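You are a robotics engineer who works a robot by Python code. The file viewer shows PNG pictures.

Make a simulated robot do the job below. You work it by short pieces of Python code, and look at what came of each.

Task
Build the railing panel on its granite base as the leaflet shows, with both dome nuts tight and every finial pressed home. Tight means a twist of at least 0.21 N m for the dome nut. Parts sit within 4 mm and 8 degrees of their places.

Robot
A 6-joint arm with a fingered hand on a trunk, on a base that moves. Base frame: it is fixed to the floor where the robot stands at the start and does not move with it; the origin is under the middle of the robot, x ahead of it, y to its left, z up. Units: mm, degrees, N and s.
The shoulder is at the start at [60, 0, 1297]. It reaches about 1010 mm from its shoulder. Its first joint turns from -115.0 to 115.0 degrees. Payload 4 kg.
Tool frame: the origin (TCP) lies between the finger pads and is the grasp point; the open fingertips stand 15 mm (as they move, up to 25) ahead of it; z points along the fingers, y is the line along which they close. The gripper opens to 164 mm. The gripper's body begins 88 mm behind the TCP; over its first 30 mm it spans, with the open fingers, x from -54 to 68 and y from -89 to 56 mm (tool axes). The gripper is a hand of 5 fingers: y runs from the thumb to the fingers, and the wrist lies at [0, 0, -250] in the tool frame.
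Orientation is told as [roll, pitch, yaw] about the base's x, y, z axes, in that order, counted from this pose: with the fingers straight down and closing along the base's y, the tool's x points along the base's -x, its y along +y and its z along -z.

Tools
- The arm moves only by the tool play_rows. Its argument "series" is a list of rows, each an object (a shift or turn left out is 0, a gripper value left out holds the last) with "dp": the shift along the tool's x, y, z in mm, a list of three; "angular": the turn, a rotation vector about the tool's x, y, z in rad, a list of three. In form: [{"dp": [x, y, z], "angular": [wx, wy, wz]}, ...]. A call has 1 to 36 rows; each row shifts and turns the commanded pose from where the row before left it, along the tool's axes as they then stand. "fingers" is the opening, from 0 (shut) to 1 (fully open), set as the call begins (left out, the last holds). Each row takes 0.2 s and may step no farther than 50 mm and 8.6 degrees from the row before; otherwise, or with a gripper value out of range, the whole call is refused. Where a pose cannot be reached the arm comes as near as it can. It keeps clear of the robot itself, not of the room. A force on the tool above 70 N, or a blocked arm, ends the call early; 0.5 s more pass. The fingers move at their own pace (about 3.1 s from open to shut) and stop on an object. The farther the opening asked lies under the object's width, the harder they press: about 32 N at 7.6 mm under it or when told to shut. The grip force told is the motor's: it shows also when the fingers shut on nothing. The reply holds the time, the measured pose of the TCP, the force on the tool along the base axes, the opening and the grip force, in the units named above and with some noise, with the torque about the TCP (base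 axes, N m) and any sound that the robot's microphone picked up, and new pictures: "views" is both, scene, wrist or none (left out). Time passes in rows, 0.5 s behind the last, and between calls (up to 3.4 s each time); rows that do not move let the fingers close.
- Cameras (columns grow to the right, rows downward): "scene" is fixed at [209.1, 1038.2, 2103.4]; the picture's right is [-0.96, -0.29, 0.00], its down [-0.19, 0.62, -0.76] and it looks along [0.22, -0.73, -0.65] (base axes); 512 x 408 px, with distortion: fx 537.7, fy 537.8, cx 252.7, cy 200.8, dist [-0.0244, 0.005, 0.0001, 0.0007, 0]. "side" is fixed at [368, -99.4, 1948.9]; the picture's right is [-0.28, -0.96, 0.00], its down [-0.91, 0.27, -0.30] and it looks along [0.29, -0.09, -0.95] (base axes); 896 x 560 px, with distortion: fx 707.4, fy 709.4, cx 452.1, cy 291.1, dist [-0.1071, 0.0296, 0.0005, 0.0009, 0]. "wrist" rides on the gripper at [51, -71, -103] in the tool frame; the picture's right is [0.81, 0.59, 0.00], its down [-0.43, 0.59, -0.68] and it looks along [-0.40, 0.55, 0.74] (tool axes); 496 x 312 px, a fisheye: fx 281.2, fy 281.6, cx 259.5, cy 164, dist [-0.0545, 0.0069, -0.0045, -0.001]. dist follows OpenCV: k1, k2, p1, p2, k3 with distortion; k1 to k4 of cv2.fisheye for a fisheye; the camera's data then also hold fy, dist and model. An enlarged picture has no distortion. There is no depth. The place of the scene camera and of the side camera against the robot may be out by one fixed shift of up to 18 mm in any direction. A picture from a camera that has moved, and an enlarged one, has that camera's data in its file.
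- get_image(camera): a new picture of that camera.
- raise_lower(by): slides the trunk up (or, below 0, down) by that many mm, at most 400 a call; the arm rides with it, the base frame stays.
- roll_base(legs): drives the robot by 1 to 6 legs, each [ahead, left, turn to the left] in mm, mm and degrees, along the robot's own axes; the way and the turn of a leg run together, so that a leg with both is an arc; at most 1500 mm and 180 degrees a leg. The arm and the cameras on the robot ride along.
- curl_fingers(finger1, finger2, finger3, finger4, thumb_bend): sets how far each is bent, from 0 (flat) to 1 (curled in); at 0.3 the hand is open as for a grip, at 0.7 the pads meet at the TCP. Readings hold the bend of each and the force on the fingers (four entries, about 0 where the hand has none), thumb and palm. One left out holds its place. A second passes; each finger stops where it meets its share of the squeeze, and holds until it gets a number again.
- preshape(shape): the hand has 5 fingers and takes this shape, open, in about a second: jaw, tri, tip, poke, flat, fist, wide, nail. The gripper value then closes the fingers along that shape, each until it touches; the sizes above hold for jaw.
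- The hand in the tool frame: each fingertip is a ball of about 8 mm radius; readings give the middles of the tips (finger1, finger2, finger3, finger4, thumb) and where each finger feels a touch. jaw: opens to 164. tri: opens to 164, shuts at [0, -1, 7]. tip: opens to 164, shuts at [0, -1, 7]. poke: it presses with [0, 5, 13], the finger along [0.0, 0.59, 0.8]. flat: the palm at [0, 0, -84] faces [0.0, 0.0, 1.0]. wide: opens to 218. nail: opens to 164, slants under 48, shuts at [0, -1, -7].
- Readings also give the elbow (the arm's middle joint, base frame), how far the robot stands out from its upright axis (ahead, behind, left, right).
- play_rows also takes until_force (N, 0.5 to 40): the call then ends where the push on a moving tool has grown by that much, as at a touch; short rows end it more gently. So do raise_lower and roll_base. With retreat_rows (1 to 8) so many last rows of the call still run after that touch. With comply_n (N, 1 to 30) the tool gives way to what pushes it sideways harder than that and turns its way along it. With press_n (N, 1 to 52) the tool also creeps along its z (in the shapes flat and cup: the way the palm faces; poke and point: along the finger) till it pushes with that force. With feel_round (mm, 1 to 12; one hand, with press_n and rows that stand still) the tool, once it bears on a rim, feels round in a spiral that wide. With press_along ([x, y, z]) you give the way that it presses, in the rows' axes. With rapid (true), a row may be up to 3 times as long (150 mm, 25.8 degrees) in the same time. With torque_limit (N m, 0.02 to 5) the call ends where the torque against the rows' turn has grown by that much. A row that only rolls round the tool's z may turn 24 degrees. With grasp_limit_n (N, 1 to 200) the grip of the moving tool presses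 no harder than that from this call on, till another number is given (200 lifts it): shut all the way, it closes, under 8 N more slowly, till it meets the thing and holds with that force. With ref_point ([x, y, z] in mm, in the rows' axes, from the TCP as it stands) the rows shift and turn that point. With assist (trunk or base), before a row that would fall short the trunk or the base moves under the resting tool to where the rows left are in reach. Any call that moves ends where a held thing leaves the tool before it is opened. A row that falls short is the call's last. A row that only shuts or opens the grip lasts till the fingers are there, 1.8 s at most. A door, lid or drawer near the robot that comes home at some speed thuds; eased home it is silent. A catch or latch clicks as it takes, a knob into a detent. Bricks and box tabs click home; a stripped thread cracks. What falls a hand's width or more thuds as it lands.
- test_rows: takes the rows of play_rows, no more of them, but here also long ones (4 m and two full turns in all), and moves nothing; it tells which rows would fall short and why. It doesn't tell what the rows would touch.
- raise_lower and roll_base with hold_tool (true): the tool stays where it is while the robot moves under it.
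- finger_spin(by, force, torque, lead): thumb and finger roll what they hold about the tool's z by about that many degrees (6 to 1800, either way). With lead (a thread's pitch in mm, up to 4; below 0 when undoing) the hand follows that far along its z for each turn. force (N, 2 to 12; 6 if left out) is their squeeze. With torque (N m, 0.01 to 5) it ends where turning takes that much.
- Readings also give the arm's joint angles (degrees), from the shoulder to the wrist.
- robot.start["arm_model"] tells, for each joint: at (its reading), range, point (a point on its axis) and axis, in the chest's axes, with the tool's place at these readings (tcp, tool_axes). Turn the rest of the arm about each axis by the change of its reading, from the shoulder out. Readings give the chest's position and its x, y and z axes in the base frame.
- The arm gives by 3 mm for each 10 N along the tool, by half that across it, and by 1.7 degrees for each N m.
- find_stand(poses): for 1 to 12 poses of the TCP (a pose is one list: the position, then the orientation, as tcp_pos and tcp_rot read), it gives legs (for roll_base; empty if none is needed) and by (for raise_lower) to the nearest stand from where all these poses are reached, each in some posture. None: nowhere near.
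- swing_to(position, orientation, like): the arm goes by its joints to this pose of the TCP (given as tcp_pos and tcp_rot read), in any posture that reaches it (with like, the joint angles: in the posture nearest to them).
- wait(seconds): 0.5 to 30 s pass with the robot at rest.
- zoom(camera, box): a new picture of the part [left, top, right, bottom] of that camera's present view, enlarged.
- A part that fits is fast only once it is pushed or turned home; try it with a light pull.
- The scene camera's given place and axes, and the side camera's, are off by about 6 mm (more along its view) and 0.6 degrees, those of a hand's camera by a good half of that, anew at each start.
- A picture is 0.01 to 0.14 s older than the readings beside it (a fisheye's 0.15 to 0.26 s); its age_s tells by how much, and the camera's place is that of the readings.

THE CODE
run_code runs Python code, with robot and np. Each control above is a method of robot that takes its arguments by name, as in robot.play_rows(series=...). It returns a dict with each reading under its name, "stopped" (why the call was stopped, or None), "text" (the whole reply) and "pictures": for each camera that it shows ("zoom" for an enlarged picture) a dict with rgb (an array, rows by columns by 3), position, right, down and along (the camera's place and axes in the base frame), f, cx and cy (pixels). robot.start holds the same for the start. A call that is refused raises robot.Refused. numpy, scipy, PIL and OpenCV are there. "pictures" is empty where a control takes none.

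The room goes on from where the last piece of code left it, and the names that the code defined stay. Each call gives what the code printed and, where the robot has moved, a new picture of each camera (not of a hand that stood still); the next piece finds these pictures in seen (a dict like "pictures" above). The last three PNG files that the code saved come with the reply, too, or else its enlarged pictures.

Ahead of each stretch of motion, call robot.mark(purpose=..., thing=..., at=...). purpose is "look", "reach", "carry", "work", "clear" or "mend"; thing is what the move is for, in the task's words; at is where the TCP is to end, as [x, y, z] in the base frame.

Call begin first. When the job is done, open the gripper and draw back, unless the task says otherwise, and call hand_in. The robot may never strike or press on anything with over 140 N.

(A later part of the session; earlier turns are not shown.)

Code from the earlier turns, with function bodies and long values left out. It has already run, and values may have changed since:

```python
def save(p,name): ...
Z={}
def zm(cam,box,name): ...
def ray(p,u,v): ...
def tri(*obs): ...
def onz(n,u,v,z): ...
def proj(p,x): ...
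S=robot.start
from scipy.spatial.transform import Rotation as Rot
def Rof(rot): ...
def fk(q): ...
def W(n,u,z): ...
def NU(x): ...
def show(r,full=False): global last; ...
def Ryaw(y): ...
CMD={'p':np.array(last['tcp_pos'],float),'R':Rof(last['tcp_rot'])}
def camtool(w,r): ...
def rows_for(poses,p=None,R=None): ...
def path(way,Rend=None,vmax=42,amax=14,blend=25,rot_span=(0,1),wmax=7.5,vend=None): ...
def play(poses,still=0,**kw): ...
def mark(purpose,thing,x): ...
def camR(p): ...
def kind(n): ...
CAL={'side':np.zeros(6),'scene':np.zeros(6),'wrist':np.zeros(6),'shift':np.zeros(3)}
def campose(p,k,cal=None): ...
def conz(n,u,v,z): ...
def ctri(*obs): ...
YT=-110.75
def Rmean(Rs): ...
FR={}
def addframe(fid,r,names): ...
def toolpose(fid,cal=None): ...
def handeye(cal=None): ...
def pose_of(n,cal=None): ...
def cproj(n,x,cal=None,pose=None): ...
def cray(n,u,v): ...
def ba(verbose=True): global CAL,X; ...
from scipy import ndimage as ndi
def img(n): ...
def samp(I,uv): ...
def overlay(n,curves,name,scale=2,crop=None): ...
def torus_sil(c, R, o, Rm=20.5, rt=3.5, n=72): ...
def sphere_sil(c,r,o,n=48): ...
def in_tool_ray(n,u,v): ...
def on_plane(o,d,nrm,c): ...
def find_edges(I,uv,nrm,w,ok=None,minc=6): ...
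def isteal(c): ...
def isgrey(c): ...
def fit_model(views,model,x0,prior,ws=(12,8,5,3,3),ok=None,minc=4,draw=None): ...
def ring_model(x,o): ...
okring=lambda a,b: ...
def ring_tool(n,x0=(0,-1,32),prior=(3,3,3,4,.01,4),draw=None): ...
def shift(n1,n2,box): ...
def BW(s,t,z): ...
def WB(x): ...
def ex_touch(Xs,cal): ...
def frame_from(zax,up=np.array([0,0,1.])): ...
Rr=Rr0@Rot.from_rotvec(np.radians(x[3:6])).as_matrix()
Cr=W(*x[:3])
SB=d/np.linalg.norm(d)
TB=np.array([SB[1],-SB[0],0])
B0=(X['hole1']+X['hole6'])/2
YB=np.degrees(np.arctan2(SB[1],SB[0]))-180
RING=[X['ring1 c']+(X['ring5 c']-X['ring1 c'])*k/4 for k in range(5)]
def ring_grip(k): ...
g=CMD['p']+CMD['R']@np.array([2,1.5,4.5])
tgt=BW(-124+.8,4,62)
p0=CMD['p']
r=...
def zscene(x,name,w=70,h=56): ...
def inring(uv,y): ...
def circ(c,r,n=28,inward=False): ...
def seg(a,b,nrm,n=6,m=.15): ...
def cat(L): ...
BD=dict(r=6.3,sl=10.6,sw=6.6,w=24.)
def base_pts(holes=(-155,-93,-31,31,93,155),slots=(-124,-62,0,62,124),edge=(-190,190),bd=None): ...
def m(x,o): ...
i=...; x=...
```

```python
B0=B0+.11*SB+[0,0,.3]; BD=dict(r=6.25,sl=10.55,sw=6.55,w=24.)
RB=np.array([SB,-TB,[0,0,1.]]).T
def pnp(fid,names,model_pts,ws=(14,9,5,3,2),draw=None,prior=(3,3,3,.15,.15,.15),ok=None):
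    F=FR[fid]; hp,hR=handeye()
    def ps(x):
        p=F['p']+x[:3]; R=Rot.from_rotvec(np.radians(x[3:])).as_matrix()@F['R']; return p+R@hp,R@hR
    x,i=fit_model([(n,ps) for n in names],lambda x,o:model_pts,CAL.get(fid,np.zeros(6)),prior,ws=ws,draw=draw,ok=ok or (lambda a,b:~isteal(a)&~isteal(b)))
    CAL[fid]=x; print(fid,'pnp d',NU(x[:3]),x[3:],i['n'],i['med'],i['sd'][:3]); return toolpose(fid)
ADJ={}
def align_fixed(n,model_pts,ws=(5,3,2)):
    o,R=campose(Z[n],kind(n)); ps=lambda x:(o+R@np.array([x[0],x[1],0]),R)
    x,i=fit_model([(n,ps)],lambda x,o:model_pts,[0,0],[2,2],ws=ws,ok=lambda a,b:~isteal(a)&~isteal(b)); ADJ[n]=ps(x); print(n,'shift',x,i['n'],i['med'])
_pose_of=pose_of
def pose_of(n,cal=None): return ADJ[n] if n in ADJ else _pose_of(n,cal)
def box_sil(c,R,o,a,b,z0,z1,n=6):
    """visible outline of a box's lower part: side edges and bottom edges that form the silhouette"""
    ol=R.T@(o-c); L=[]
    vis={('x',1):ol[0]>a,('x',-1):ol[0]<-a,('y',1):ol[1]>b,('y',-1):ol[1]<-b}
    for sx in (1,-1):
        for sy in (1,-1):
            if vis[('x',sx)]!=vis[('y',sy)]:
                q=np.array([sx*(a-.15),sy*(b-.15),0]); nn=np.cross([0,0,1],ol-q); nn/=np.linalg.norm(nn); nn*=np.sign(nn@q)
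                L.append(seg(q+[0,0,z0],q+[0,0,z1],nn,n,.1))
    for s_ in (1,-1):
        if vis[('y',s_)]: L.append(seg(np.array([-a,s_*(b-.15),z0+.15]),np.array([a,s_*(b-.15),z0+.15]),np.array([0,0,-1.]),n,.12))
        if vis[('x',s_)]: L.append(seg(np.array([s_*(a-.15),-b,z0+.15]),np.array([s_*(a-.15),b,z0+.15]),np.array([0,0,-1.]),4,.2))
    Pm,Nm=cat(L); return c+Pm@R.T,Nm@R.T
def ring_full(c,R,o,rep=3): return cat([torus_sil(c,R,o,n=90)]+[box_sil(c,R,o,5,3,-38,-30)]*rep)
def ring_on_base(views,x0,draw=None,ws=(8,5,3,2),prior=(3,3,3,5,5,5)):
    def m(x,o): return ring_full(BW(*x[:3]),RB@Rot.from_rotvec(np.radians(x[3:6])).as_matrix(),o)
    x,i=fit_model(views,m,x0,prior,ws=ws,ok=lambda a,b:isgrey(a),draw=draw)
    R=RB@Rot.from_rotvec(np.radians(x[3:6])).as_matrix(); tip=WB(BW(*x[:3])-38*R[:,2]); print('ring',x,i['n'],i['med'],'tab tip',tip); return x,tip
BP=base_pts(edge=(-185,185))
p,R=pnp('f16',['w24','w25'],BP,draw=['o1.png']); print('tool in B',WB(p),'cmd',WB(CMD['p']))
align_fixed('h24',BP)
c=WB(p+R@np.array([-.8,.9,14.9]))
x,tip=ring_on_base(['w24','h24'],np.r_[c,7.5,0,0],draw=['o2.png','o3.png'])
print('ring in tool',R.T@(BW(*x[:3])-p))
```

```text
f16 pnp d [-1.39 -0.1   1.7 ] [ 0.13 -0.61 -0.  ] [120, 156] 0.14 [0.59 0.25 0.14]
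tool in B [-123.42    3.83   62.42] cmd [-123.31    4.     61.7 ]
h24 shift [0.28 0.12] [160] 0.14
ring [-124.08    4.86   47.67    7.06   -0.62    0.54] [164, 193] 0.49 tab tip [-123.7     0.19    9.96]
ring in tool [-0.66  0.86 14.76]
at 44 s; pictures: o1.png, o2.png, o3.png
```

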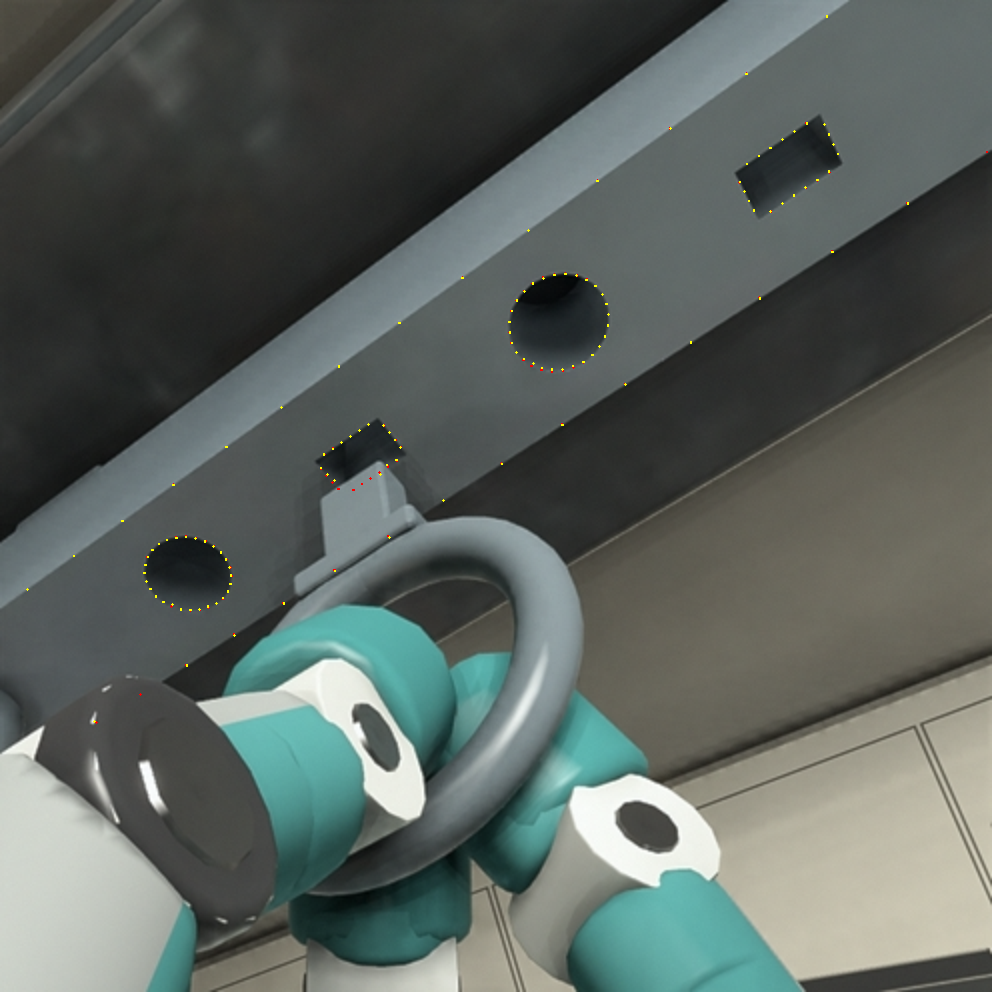

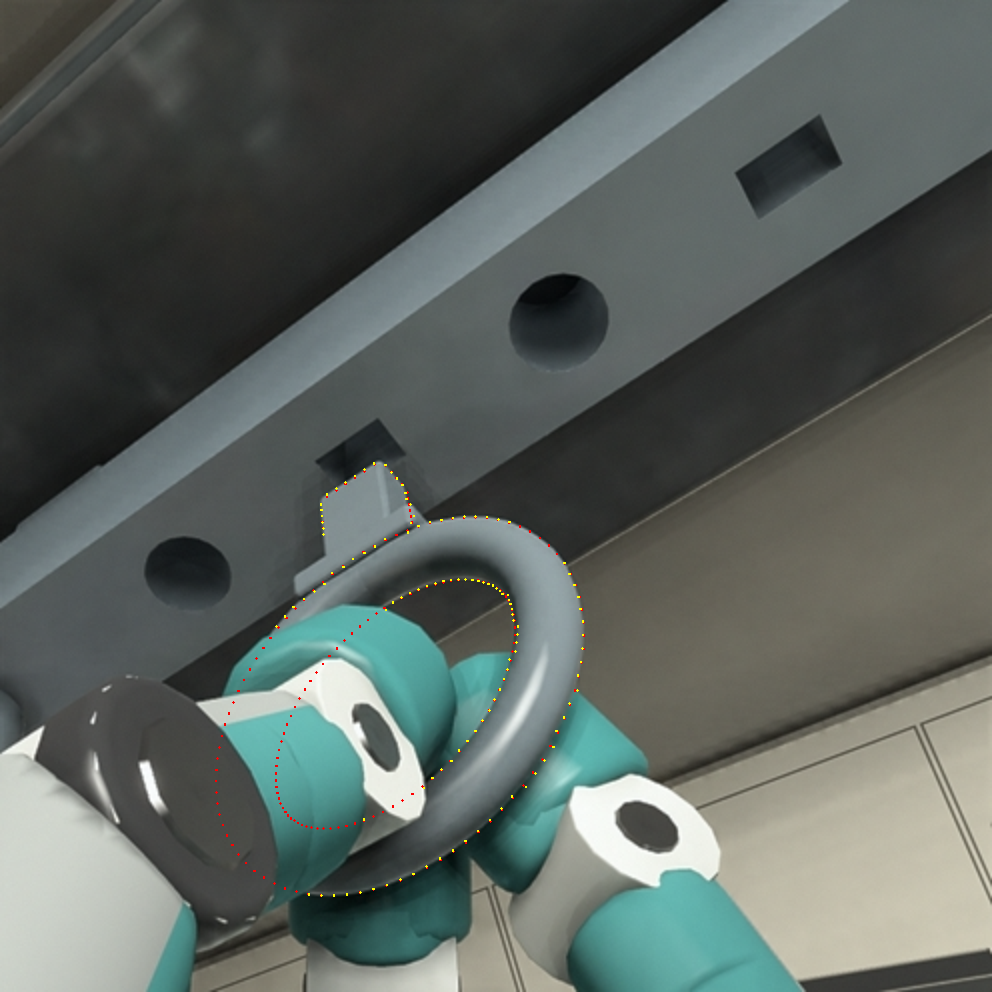

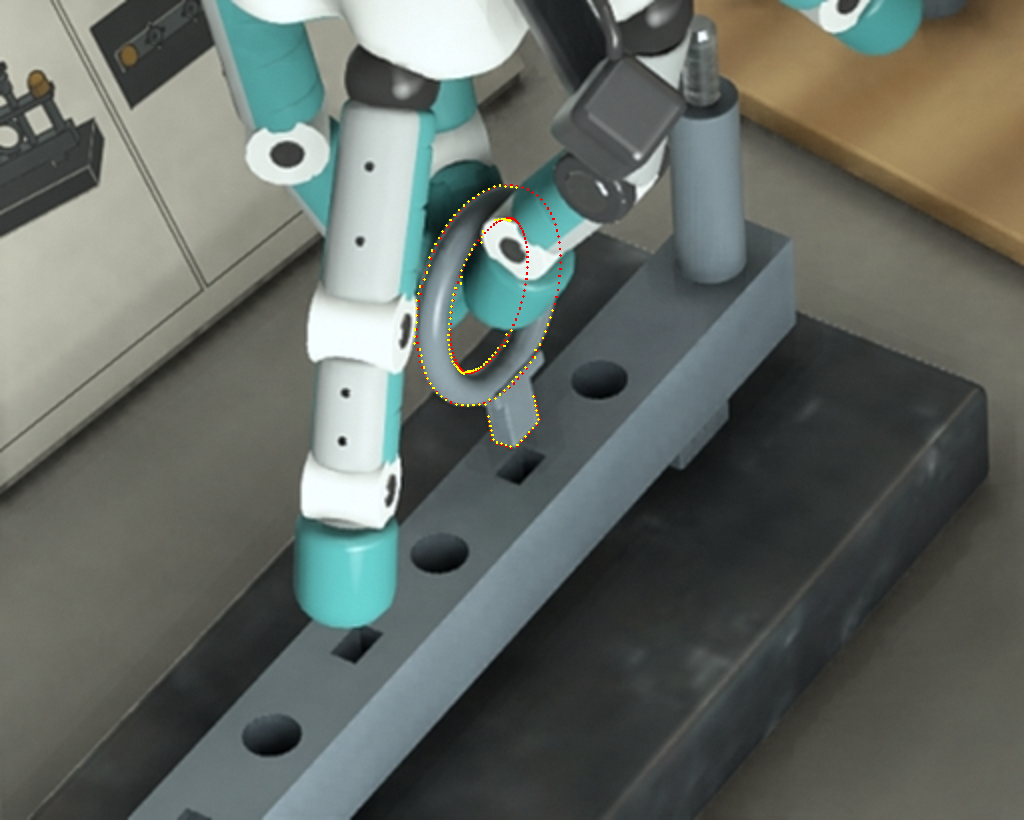

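```python
CNT=[30]
def look(scene_at=None,boxes=([190,20,370,200],[130,0,400,160])):
    CNT[0]+=1; k=CNT[0]; names=[]
    for j,b in enumerate(boxes): zm('wrist',b,f'w{k}_{j}'); names.append(f'w{k}_{j}')
    import io,contextlib
    with contextlib.redirect_stdout(io.StringIO()): addframe(f'f{k}',last,names)
    if scene_at is not None: zscene(scene_at,f'h{k}')
    return f'f{k}',names,f'h{k}'
def ring_check(s,rt,ang,draw=True,BPm=None):
    fid,names,h=look(BW(s,0,15)); BPm=BPm or BP
    CAL[fid]=np.r_[0,0,0,0,-.3,0]
    p,R=pnp(fid,names,BPm); align_fixed(h,BPm); print('tool in B',WB(p),'cmd',WB(CMD['p']))
    x,tip=ring_on_base([names[0],h],np.r_[WB(p+R@np.array(rt)),ang],draw=['o2.png','o3.png'] if draw else None)
    print('ring in tool',R.T@(BW(*x[:3])-p)); return x,tip
mark('work','second ring',BW(-124,3.3,50))
r=play(path([CMD['p']-.3*SB-.5*TB+[0,0,-12]],amax=2.5,vmax=3,vend=1.5),still=1)
x,tip=ring_check(-124,[-.7,.8,14.3],[7,-.6,.5])
```

```text
t 45.9 stop None | nuz [691.8  158.11 963.9 ] rot [0.1, -0.2, -103.0] F [ 0.71  0.38 -0.5 ] M [0.01, -0.03, 0.0] w 0.1 grip 5.1 [0.0, 0.0, 0.0, 0.0, 0.0, 0.1]
    ["joints allow a turn about the tool's z of: [140.0, -200.0]"]
    cmd [690.55 157.99 966.71] meas-cmd [ 1.26  0.12 -2.81]
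f31 pnp d [-0.53 -0.25  1.51] [-0.24 -0.33 -0.01] [110, 146] 0.16 [0.14 0.17 0.13]
h31 shift [0.26 0.13] [134] 0.16
tool in B [-123.59    3.57   49.36] cmd [-123.61    3.5    49.7 ]
ring [-123.99    4.75   34.61    6.22    1.16    1.7 ] [168, 196] 0.47 tab tip [-124.82    0.64   -3.15]
ring in tool [-0.29  1.05 14.76]
at 46 s; pictures: scene, wrist, side, h31.png, o2.png, o3.png
```

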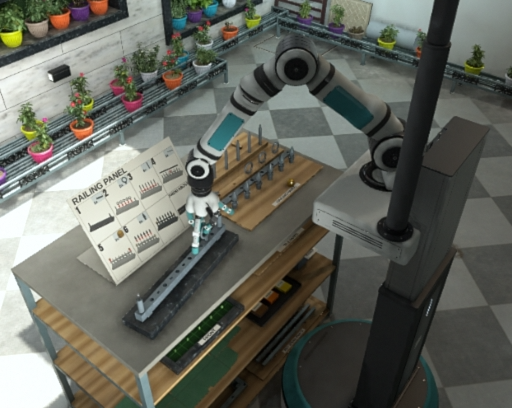

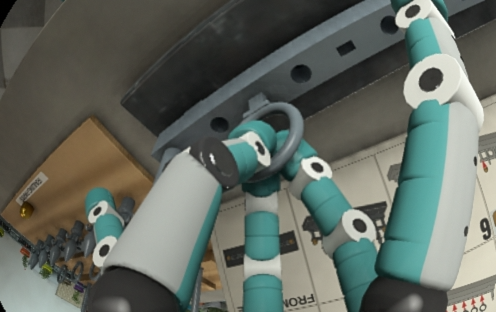

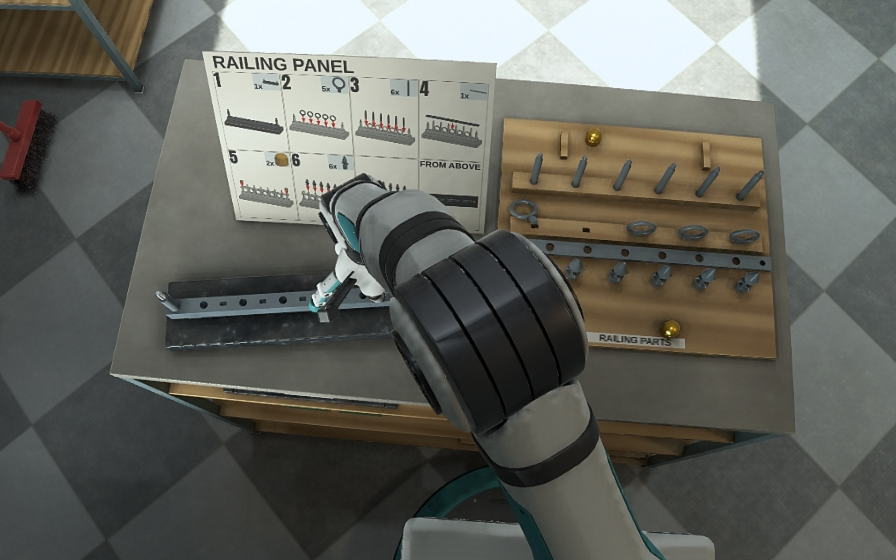

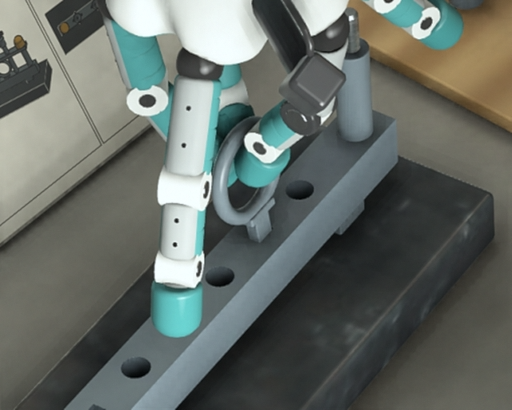

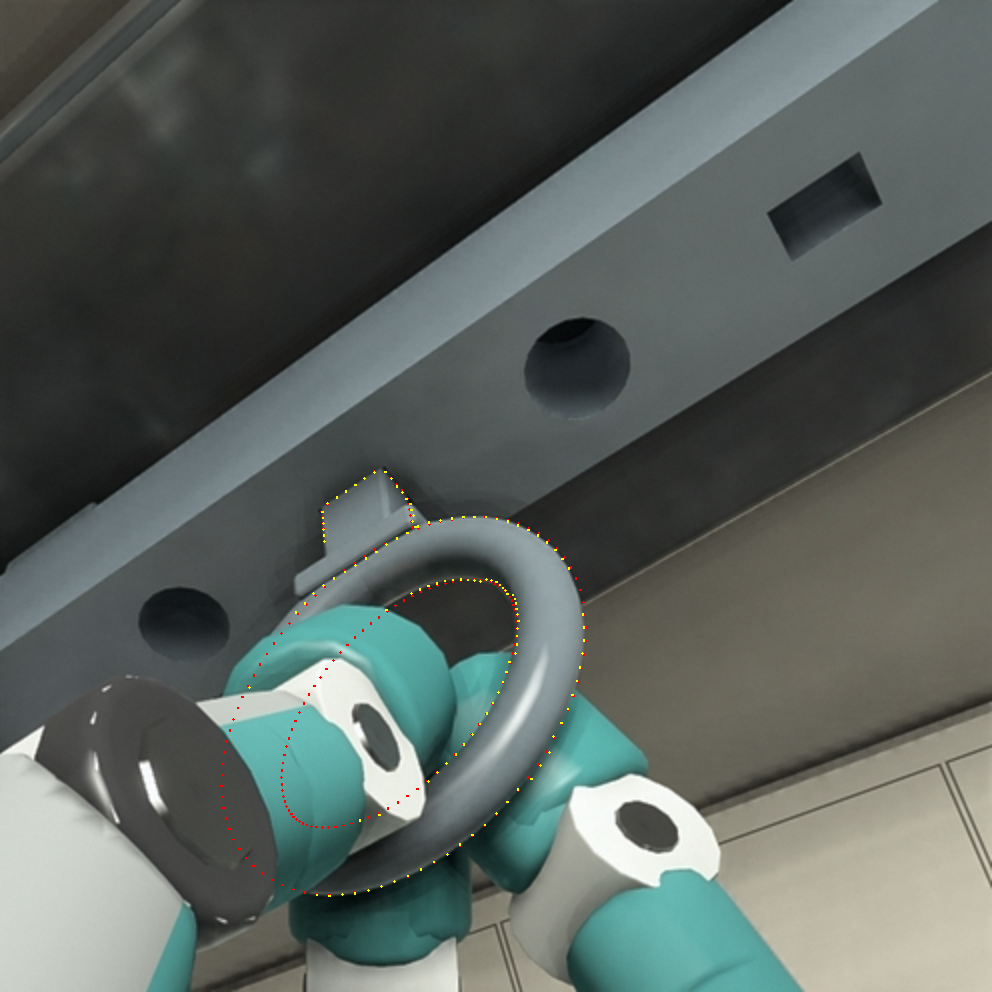

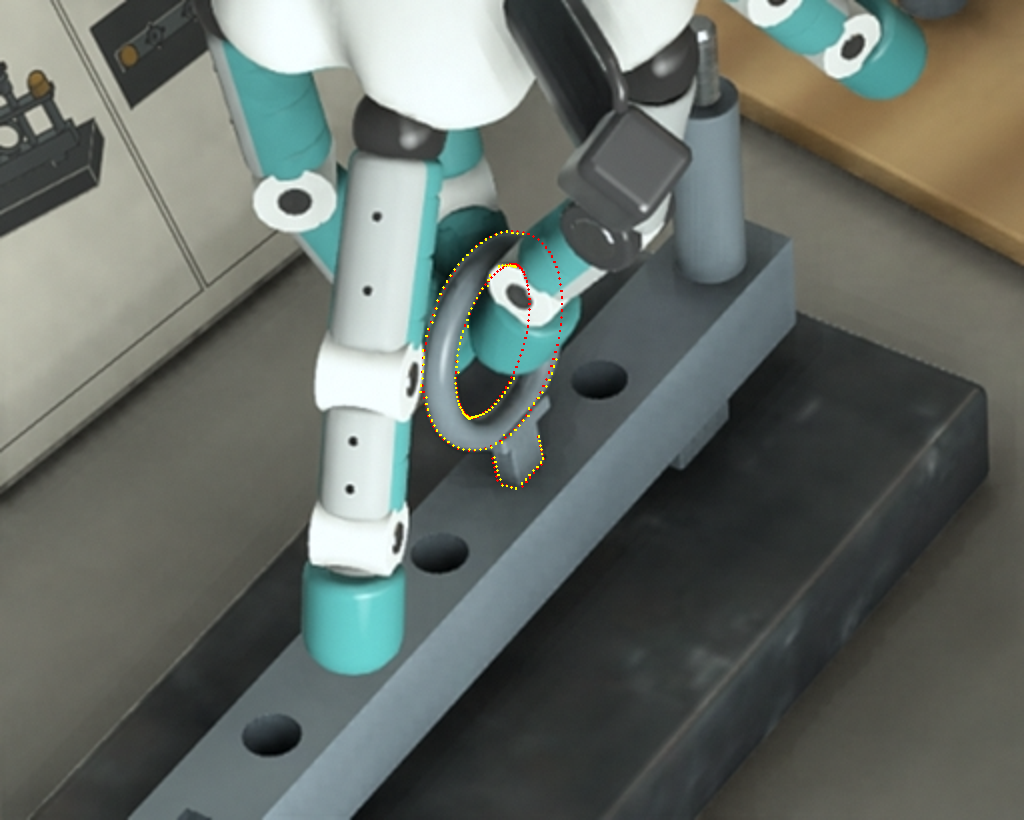

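```python
p0=CMD['p'].copy()
r=play(path([p0-3.5*TB+[0,0,-3],p0-6*TB+[0,0,-12.5]],amax=2.5,vmax=3.5,vend=2,blend=2),still=1)
fid,names,h=look(BW(-124,0,15))
def ring_only(s,names,h,fid,x0=None):
    CAL[fid]=np.r_[0,0,0,0,-.3,0]; p,R=pnp(fid,names,BP); align_fixed(h,BP); print('tool in B',WB(p),'cmd',WB(CMD['p']))
    x,i=fit_model([names[0],h],lambda x,o:torus_sil(BW(*x[:3]),RB@Rot.from_rotvec(np.radians(x[3:6])).as_matrix(),o,n=90),np.r_[s,0,24,0,0,0] if x0 is None else x0,(2,2,3,4,.01,3),ws=(10,6,3,2),ok=lambda a,b:isgrey(a),draw=['o2.png','o3.png']); print('ring',x,i['n'],i['med']); return x
x=ring_only(-124,names,h,fid)
```

```text
t 47.3 stop None | nuz [687.19 157.02 952.  ] rot [0.0, -0.2, -102.9] F [-0.57  0.1   0.  ] M [-0.02, 0.0, 0.02] w 0.1 grip 4.3 [0.0, 0.1, 0.0, 0.0, 0.0, 0.1]
    ["joints allow a turn about the tool's z of: [140.0, -200.0]"]
    cmd [684.6  157.18 954.21] meas-cmd [ 2.59 -0.16 -2.21]
f32 pnp d [-0.59 -0.13  1.44] [-0.1  -0.31 -0.01] [82, 108] 0.14 [0.13 0.17 0.21]
h32 shift [0.29 0.13] [105] 0.14
tool in B [-123.58   -1.47   37.03] cmd [-123.61   -2.5    37.2 ]
ring [-123.99    1.01   23.8     1.01    0.      0.41] [99, 120] 0.26
at 47 s; pictures: scene, wrist, side, h32.png, o2.png, o3.png
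```

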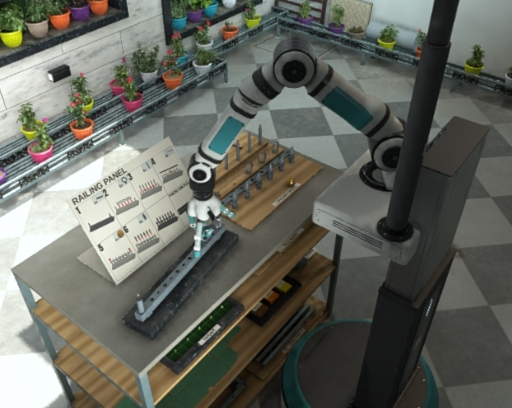

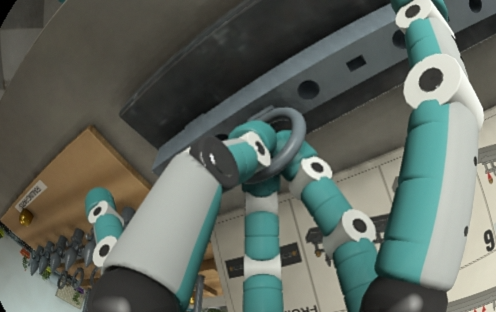

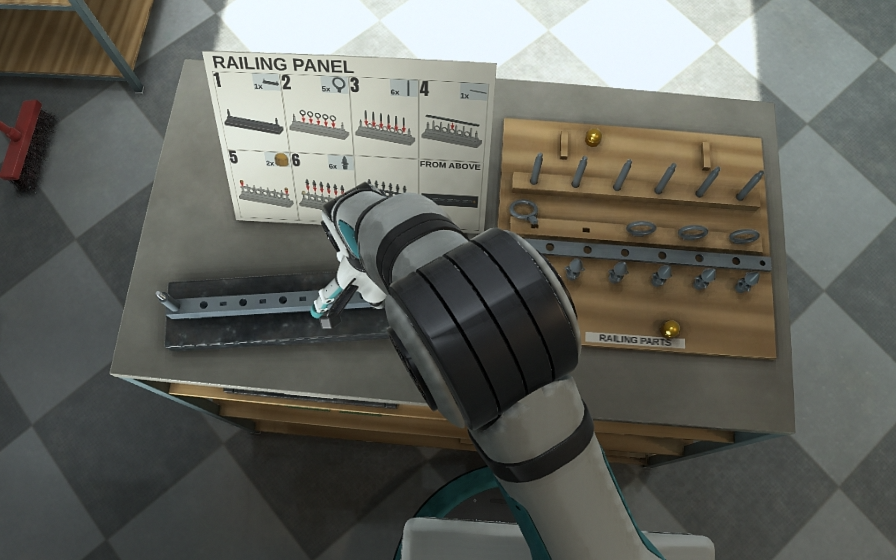

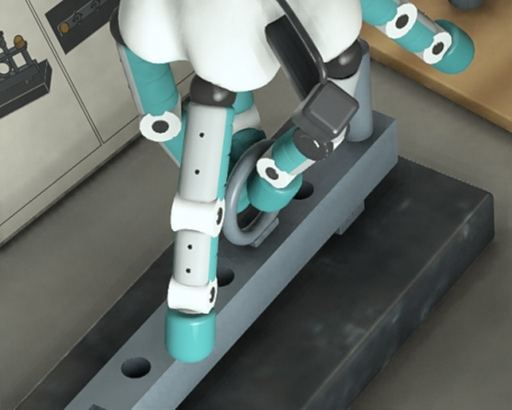

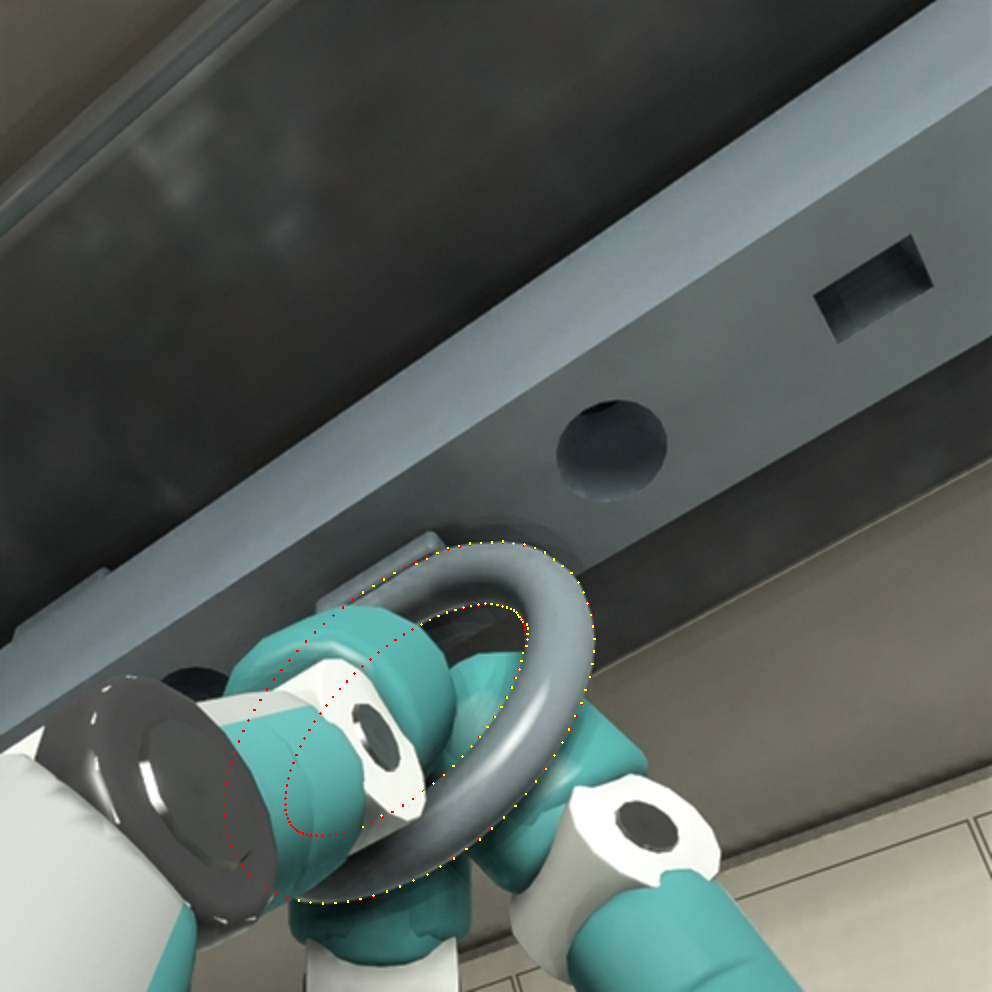

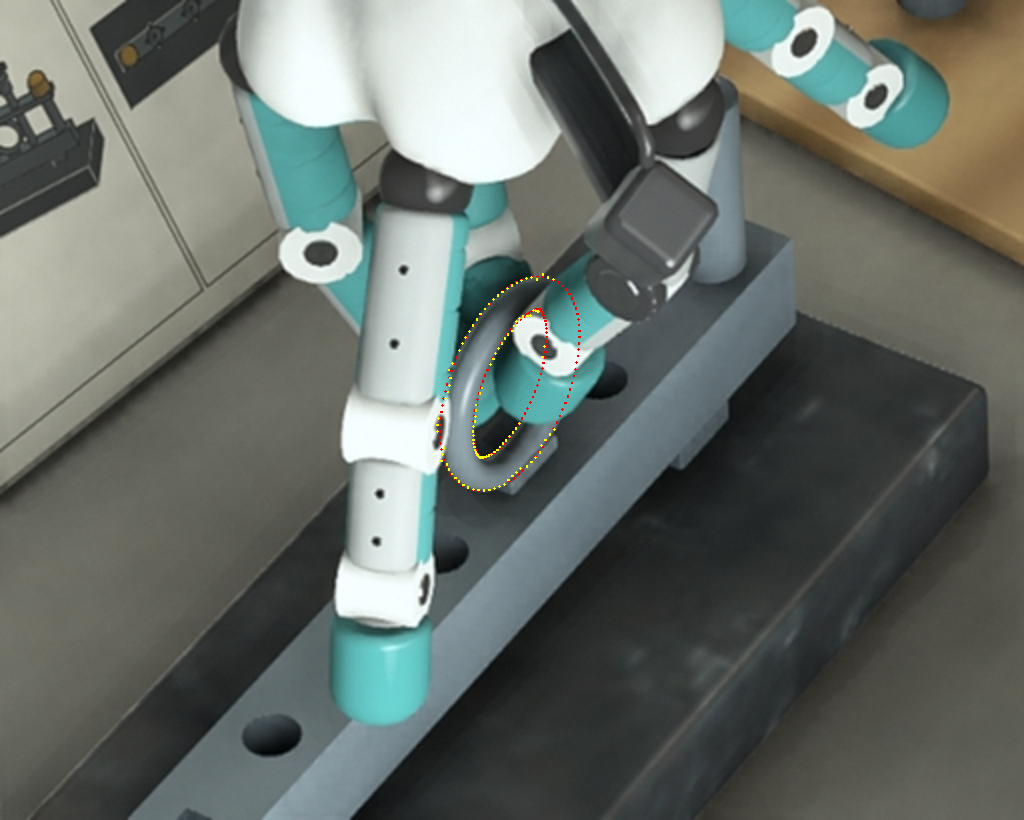

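```python
def ring_grip(k): return RING[k]+W(1.0,.3,14)
def hold(n): return [(CMD['p'].copy(),CMD['R'].copy())]*n
def release_and_fetch_ring(k,thing):
    p0=CMD['p'].copy(); mark('clear','ring',p0+[0,0,40])
    r=play(hold(2)+[(p0+1.5*TB+[0,0,1],CMD['R'])],fingers=0.17)
    p0=CMD['p'].copy(); g=ring_grip(k); mark('reach',thing,g)
    r=play(path([p0+[0,0,68],W(790,20,1022),g+[0,0,75],g],Ryaw(YT),vmax=44,amax=11,vend=5,blend=[35,80,40],rot_span=(.15,.85)),still=1,views='wrist')
    fid,names,h=look(None,boxes=([190,20,370,200],)); return ring_tool(names[0],(0,-1,14),draw='o1.png')
xr=release_and_fetch_ring(2,'third ring')
zm('side',[305,250,455,344],'chk')
```

```text
t 48.8 stop None | nuz [687.32 158.67 953.3 ] rot [0.1, -0.2, -102.9] F [ 0.85  0.   -0.8 ] M [0.02, 0.0, -0.01] w 28.4 grip 0.1 [0.0, 0.1, 0.0, 0.0, 0.0, 0.0]
    ["joints allow a turn about the tool's z of: [140.0, -200.0]"]
    cmd [686.09 157.39 955.21] meas-cmd [ 1.23  1.29 -1.91]
t 53.3 stop None | nuz [ 836.67 -243.49  913.4 ] rot [0.0, 0.1, -110.7] F [-0.6  -0.12  0.4 ] M [-0.03, -0.02, -0.02] w 28.4 grip 0.0 [0.0, 0.0, 0.0, 0.0, 0.0, 0.0]
    ["joints allow a turn about the tool's z of: [180.0, -160.0]"]
    cmd [ 833.78 -243.94  913.03] meas-cmd [2.89 0.45 0.37]
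w33_0 ring in tool [-2.38 -1.21 15.    0.49  0.    0.31] {'n': [84], 'med': 0.31, 'sd': array([0.27, 0.3 , 0.45, 0.2 , 0.01, 0.43])}
at 53 s; pictures: scene, wrist, side, w33_0.png, o1.png, chk.png
```

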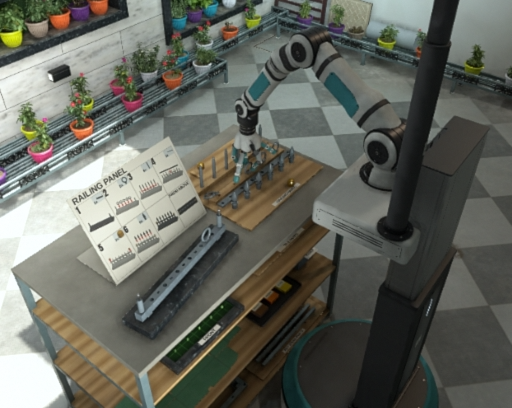

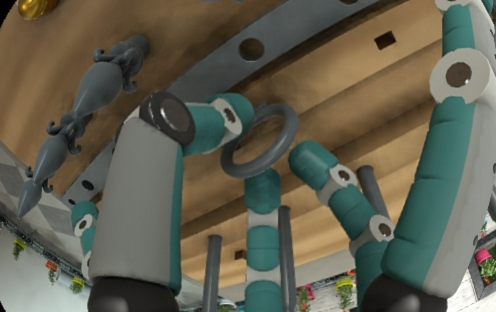

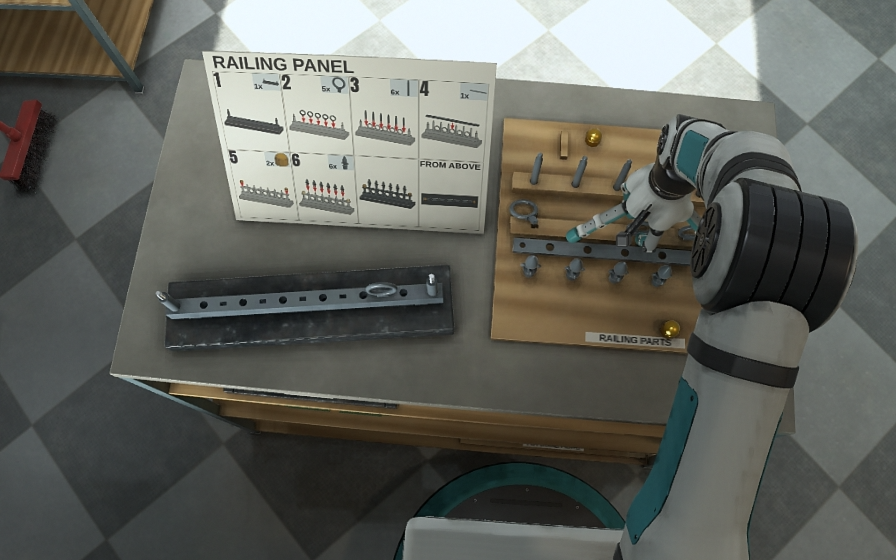

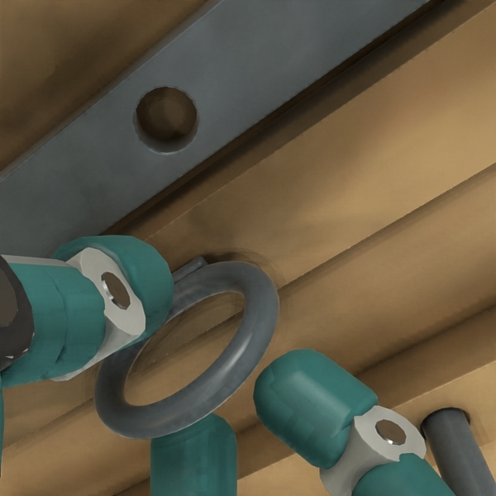

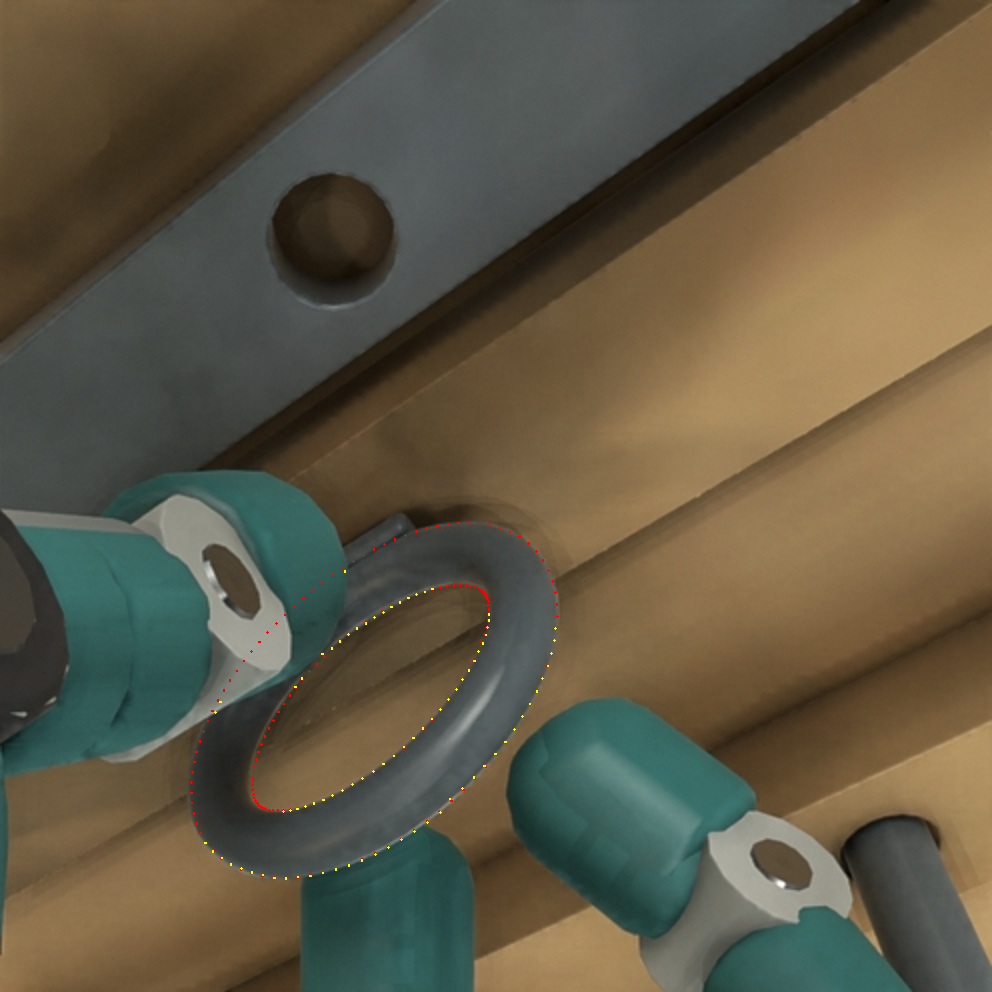

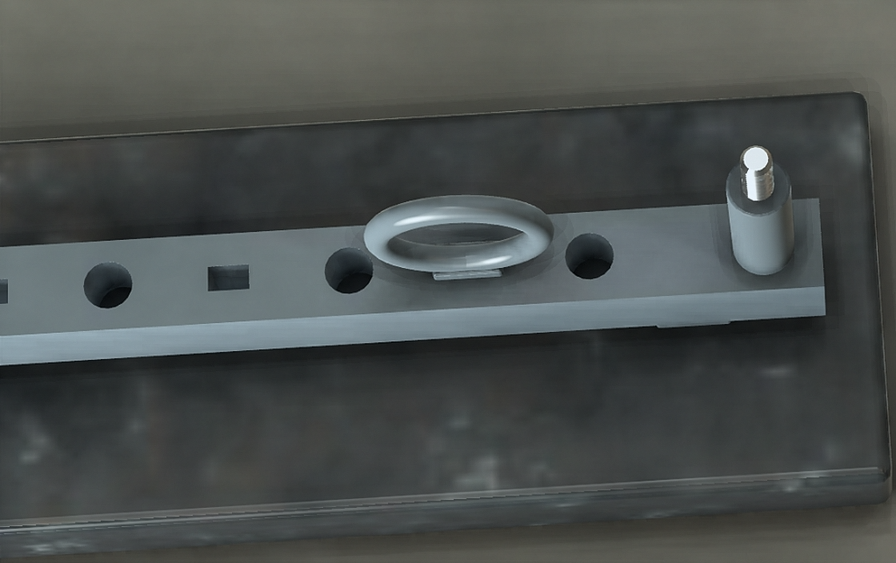

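```python
def hook_and_carry(xr,s,thing):
    g=CMD['p']+CMD['R']@np.array([xr[0]+.6,xr[1]-.2,xr[2]-14.5])
    r=play(path([g],amax=4),still=4,fingers=0.0,grasp_limit_n=5); print(r['fingertips'])
    mark('carry',thing,BW(s,-2,37))
    r=play(path([g+[0,0,20]],amax=4,vmax=7,vend=20))
    tgt=BW(s+.5,4,61); p0=CMD['p']
    r=play(path([p0+[0,0,75],W(790,40,1028),tgt+[0,0,48],tgt],Ryaw(YB),vmax=36,amax=7,vend=4,blend=[45,60,25],rot_span=(.15,.85)),still=1)
    return ring_check(s,[-.7,.9,14.8],[7,0,0])
x,tip=hook_and_carry(xr,-62,'third ring')
```

```text
t 54.8 stop None | nuz [ 832.38 -246.28  911.5 ] rot [0.0, 0.1, -110.7] F [ 0.27 -0.43 -0.2 ] M [0.02, 0.04, -0.02] w 0.0 grip 4.5 [0.0, 0.1, 0.1, 0.1, 0.0, 0.1]
    ['mean force: [-0.2, -0.18, 0.12]', "joints allow a turn about the tool's z of: [180.0, -160.0]"]
    cmd [ 832.37 -245.72  912.53] meas-cmd [ 0.01 -0.56 -1.03]
[[112.2, -35.7, -9.5], [6.1, 5.6, 9.1], [-5.8, 5.2, 8.6], [-111.9, -35.3, -9.5], [0.2, -6.0, 6.8]]
t 56.1 stop None | nuz [ 833.55 -246.27  932.4 ] rot [0.0, 0.1, -110.7] F [-0.01  0.32 -0.4 ] M [0.0, 0.03, 0.01] w 0.0 grip 2.7 [0.0, 0.0, 0.0, 0.0, 0.0, 0.0]
    ["joints allow a turn about the tool's z of: [180.0, -160.0]"]
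    cmd [ 832.37 -245.72  932.53] meas-cmd [ 1.18 -0.55 -0.13]
t 61.6 stop None | nuz [684.93 218.46 977.7 ] rot [0.1, 0.1, -103.1] F [ 0.94  0.35 -0.9 ] M [-0.01, 0.0, -0.02] w 0.0 grip 5.8 [0.1, 0.1, 0.1, 0.0, 0.0, 0.0]
    ["joints allow a turn about the tool's z of: [140.0, -200.0]"]
    cmd [682.67 219.6  978.01] meas-cmd [ 2.26 -1.15 -0.31]
f34 pnp d [0.06 0.21 0.82] [-0.2  -0.33  0.08] [122, 196] 0.15 [0.18 0.17 0.13]
h34 shift [0.34 0.01] [209] 0.18
tool in B [-61.76   5.55  61.36] cmd [-61.5   4.   61. ]
ring [-64.36   5.79  44.38   7.8   -0.51  -1.59] [91, 113] 0.71 tab tip [-63.95   0.63   6.73]
ring in tool [-2.59  0.09 16.98]
at 62 s; pictures: scene, wrist, side, h34.png, o2.png, o3.png
```

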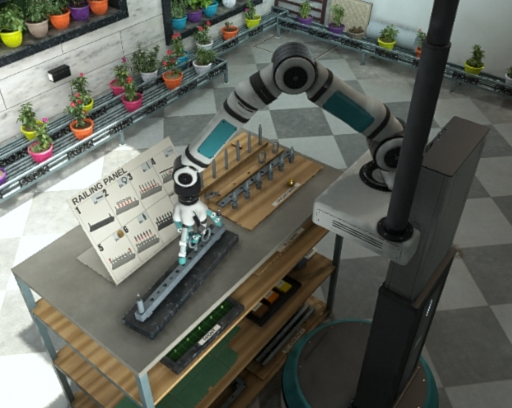

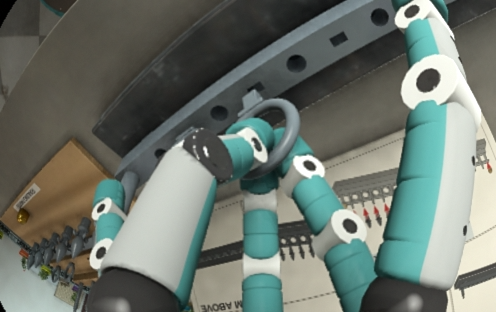

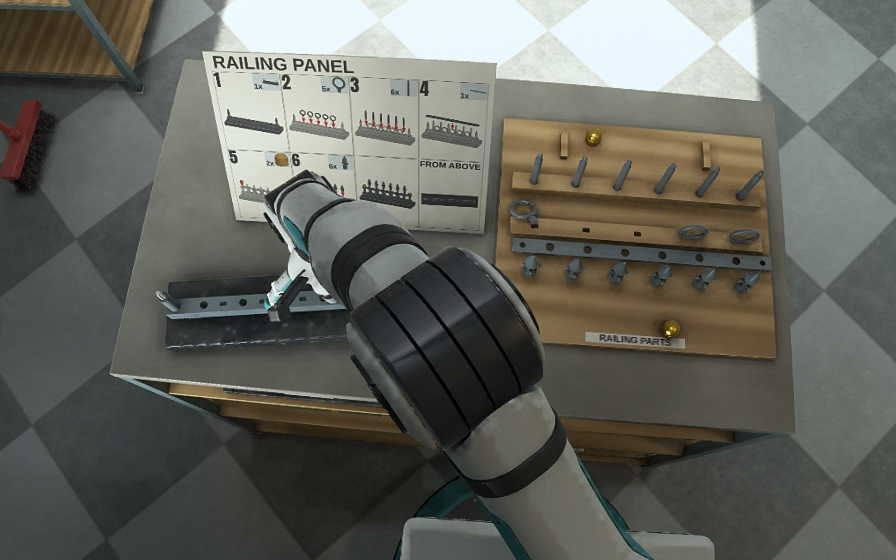

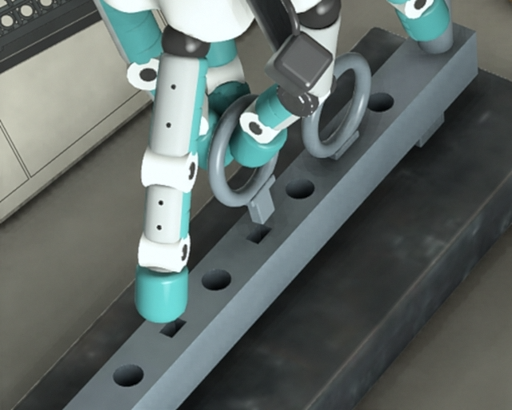

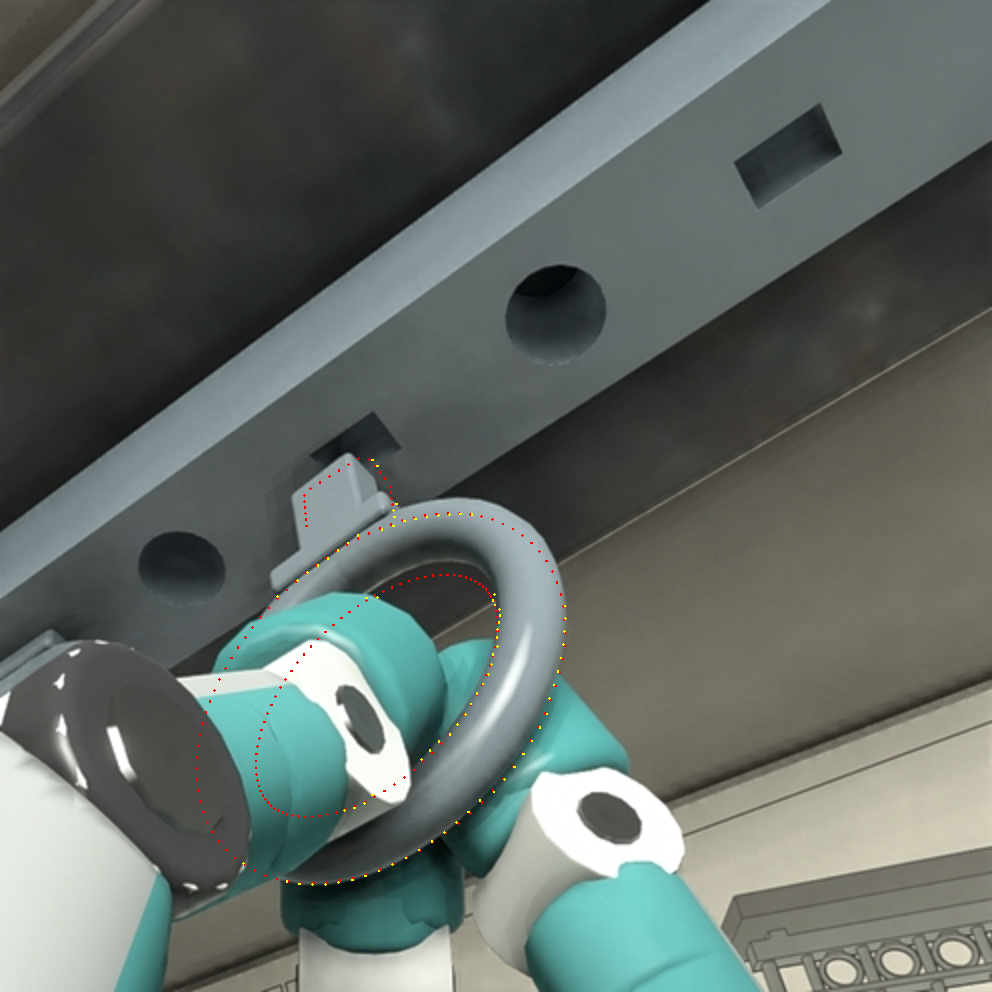

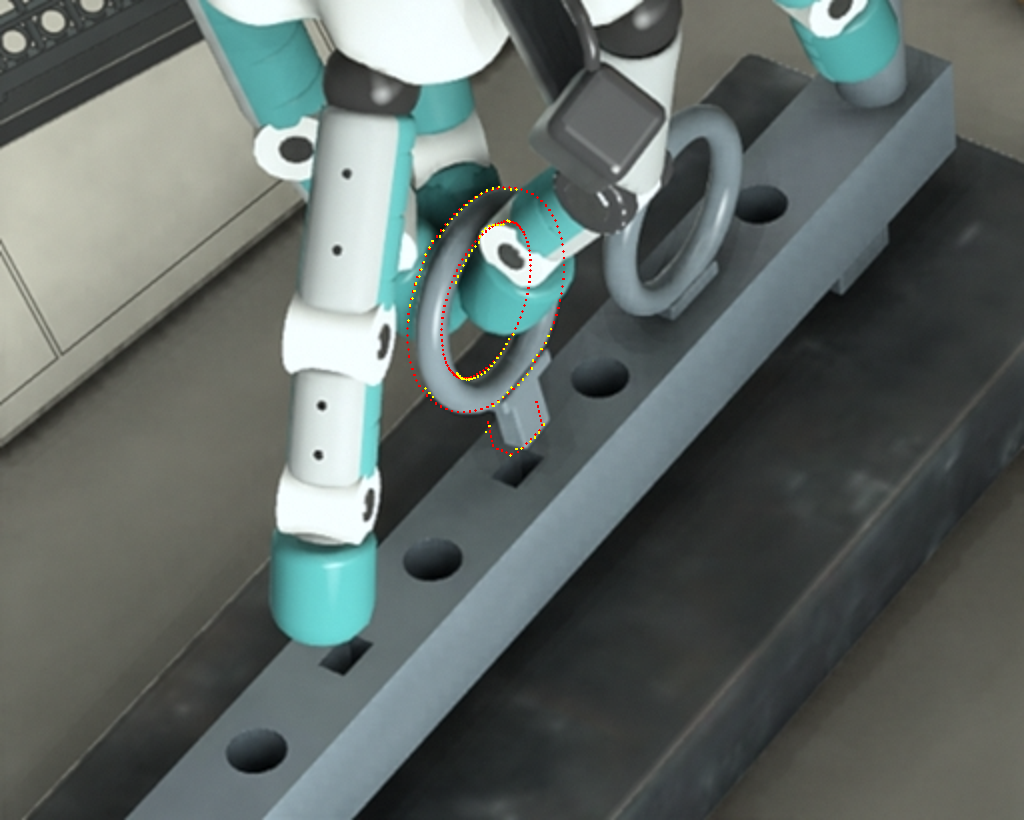

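```python
GRAD={}
def gradmaps(n,sig):
    if (n,sig) not in GRAD:
        I=ndi.gaussian_filter(img(n),(sig,sig,0)); GRAD[(n,sig)]=(I,np.gradient(I,axis=1),np.gradient(I,axis=0))
    return GRAD[(n,sig)]
def nn(I,uv):
    u=np.clip(np.round(uv[:,0]).astype(int),0,I.shape[1]-1); v=np.clip(np.round(uv[:,1]).astype(int),0,I.shape[0]-1); return I[v,u]
def score(views,model,x,sig=1.2,inside=isgrey,cap=5):
    s=0
    for n in views:
        ps=pose_of(n); Pm,Nm=model(x,ps[0]); uv,_=cproj(n,Pm,pose=ps); n2=cproj(n,Pm+.1*Nm,pose=ps)[0]-uv; n2/=np.linalg.norm(n2,axis=1)[:,None]+1e-9
        I,gx,gy=gradmaps(n,sig); g=np.linalg.norm(nn(gx,uv)*n2[:,:1]+nn(gy,uv)*n2[:,1:],axis=1)*sig
        s+=np.mean(np.tanh(g/cap/1.2)*inside(nn(I,uv-3*n2)))
    return s
def multi(views,model,x0,spread,prior,nstart=10,ws=(8,5,3,2),draw=None,inside=isgrey,seed=0):
    rng=np.random.default_rng(seed); x0=np.array(x0,float); spread=np.array(spread,float)
    c=[x0]+[x0+spread*rng.normal(size=len(x0)) for _ in range(500)]
    sc=[score(views,model,x,3,inside) for x in c]; best=[]
    for j in np.argsort(sc)[::-1][:nstart]:
        x,i=fit_model(views,model,c[j],prior,ws=ws,ok=lambda a,b:inside(a)); best.append((score(views,model,x,1.2,inside),x))
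    best.sort(key=lambda t:-t[0])
    x,i=fit_model(views,model,best[0][1],prior,ws=(3,2),ok=lambda a,b:inside(a),draw=draw); i['score']=[round(b[0],2) for b in best[:5]]
    return x,i
def isgrey(c): return (c[:,2]>c[:,0]*.98)&~(c[:,1]-c[:,0]>.3*c[:,1])&(c[:,1]<185)
def ring_on_base(views,x0,draw=None):
    def m(x,o): return ring_full(BW(*x[:3]),RB@Rot.from_rotvec(np.radians(x[3:6])).as_matrix(),o)
    x,i=multi(views,m,x0,[1.3,1.3,1.5,3,3,3],(3,3,3,5,5,5),draw=draw,inside=isgrey)
    R=RB@Rot.from_rotvec(np.radians(x[3:6])).as_matrix(); tip=WB(BW(*x[:3])-38*R[:,2]); print('ring',x,i['n'],i['med'],i['score'],'tab tip',tip); return x,tip
import time; t0=time.time()
x,tip=ring_on_base(['w34_0','h34'],[-63,4.5,45,8,0,0],draw=['o2.png','o3.png']); print(time.time()-t0)
```

```text
ring [-62.65   3.79  46.77   7.96   2.43   2.16] [174, 193] 0.37 [np.float64(1.48), np.float64(1.48), np.float64(1.48), np.float64(1.48), np.float64(1.48)] tab tip [-64.36  -1.44   9.17]
6.996701002120972
at 62 s; pictures: o2.png, o3.png
```

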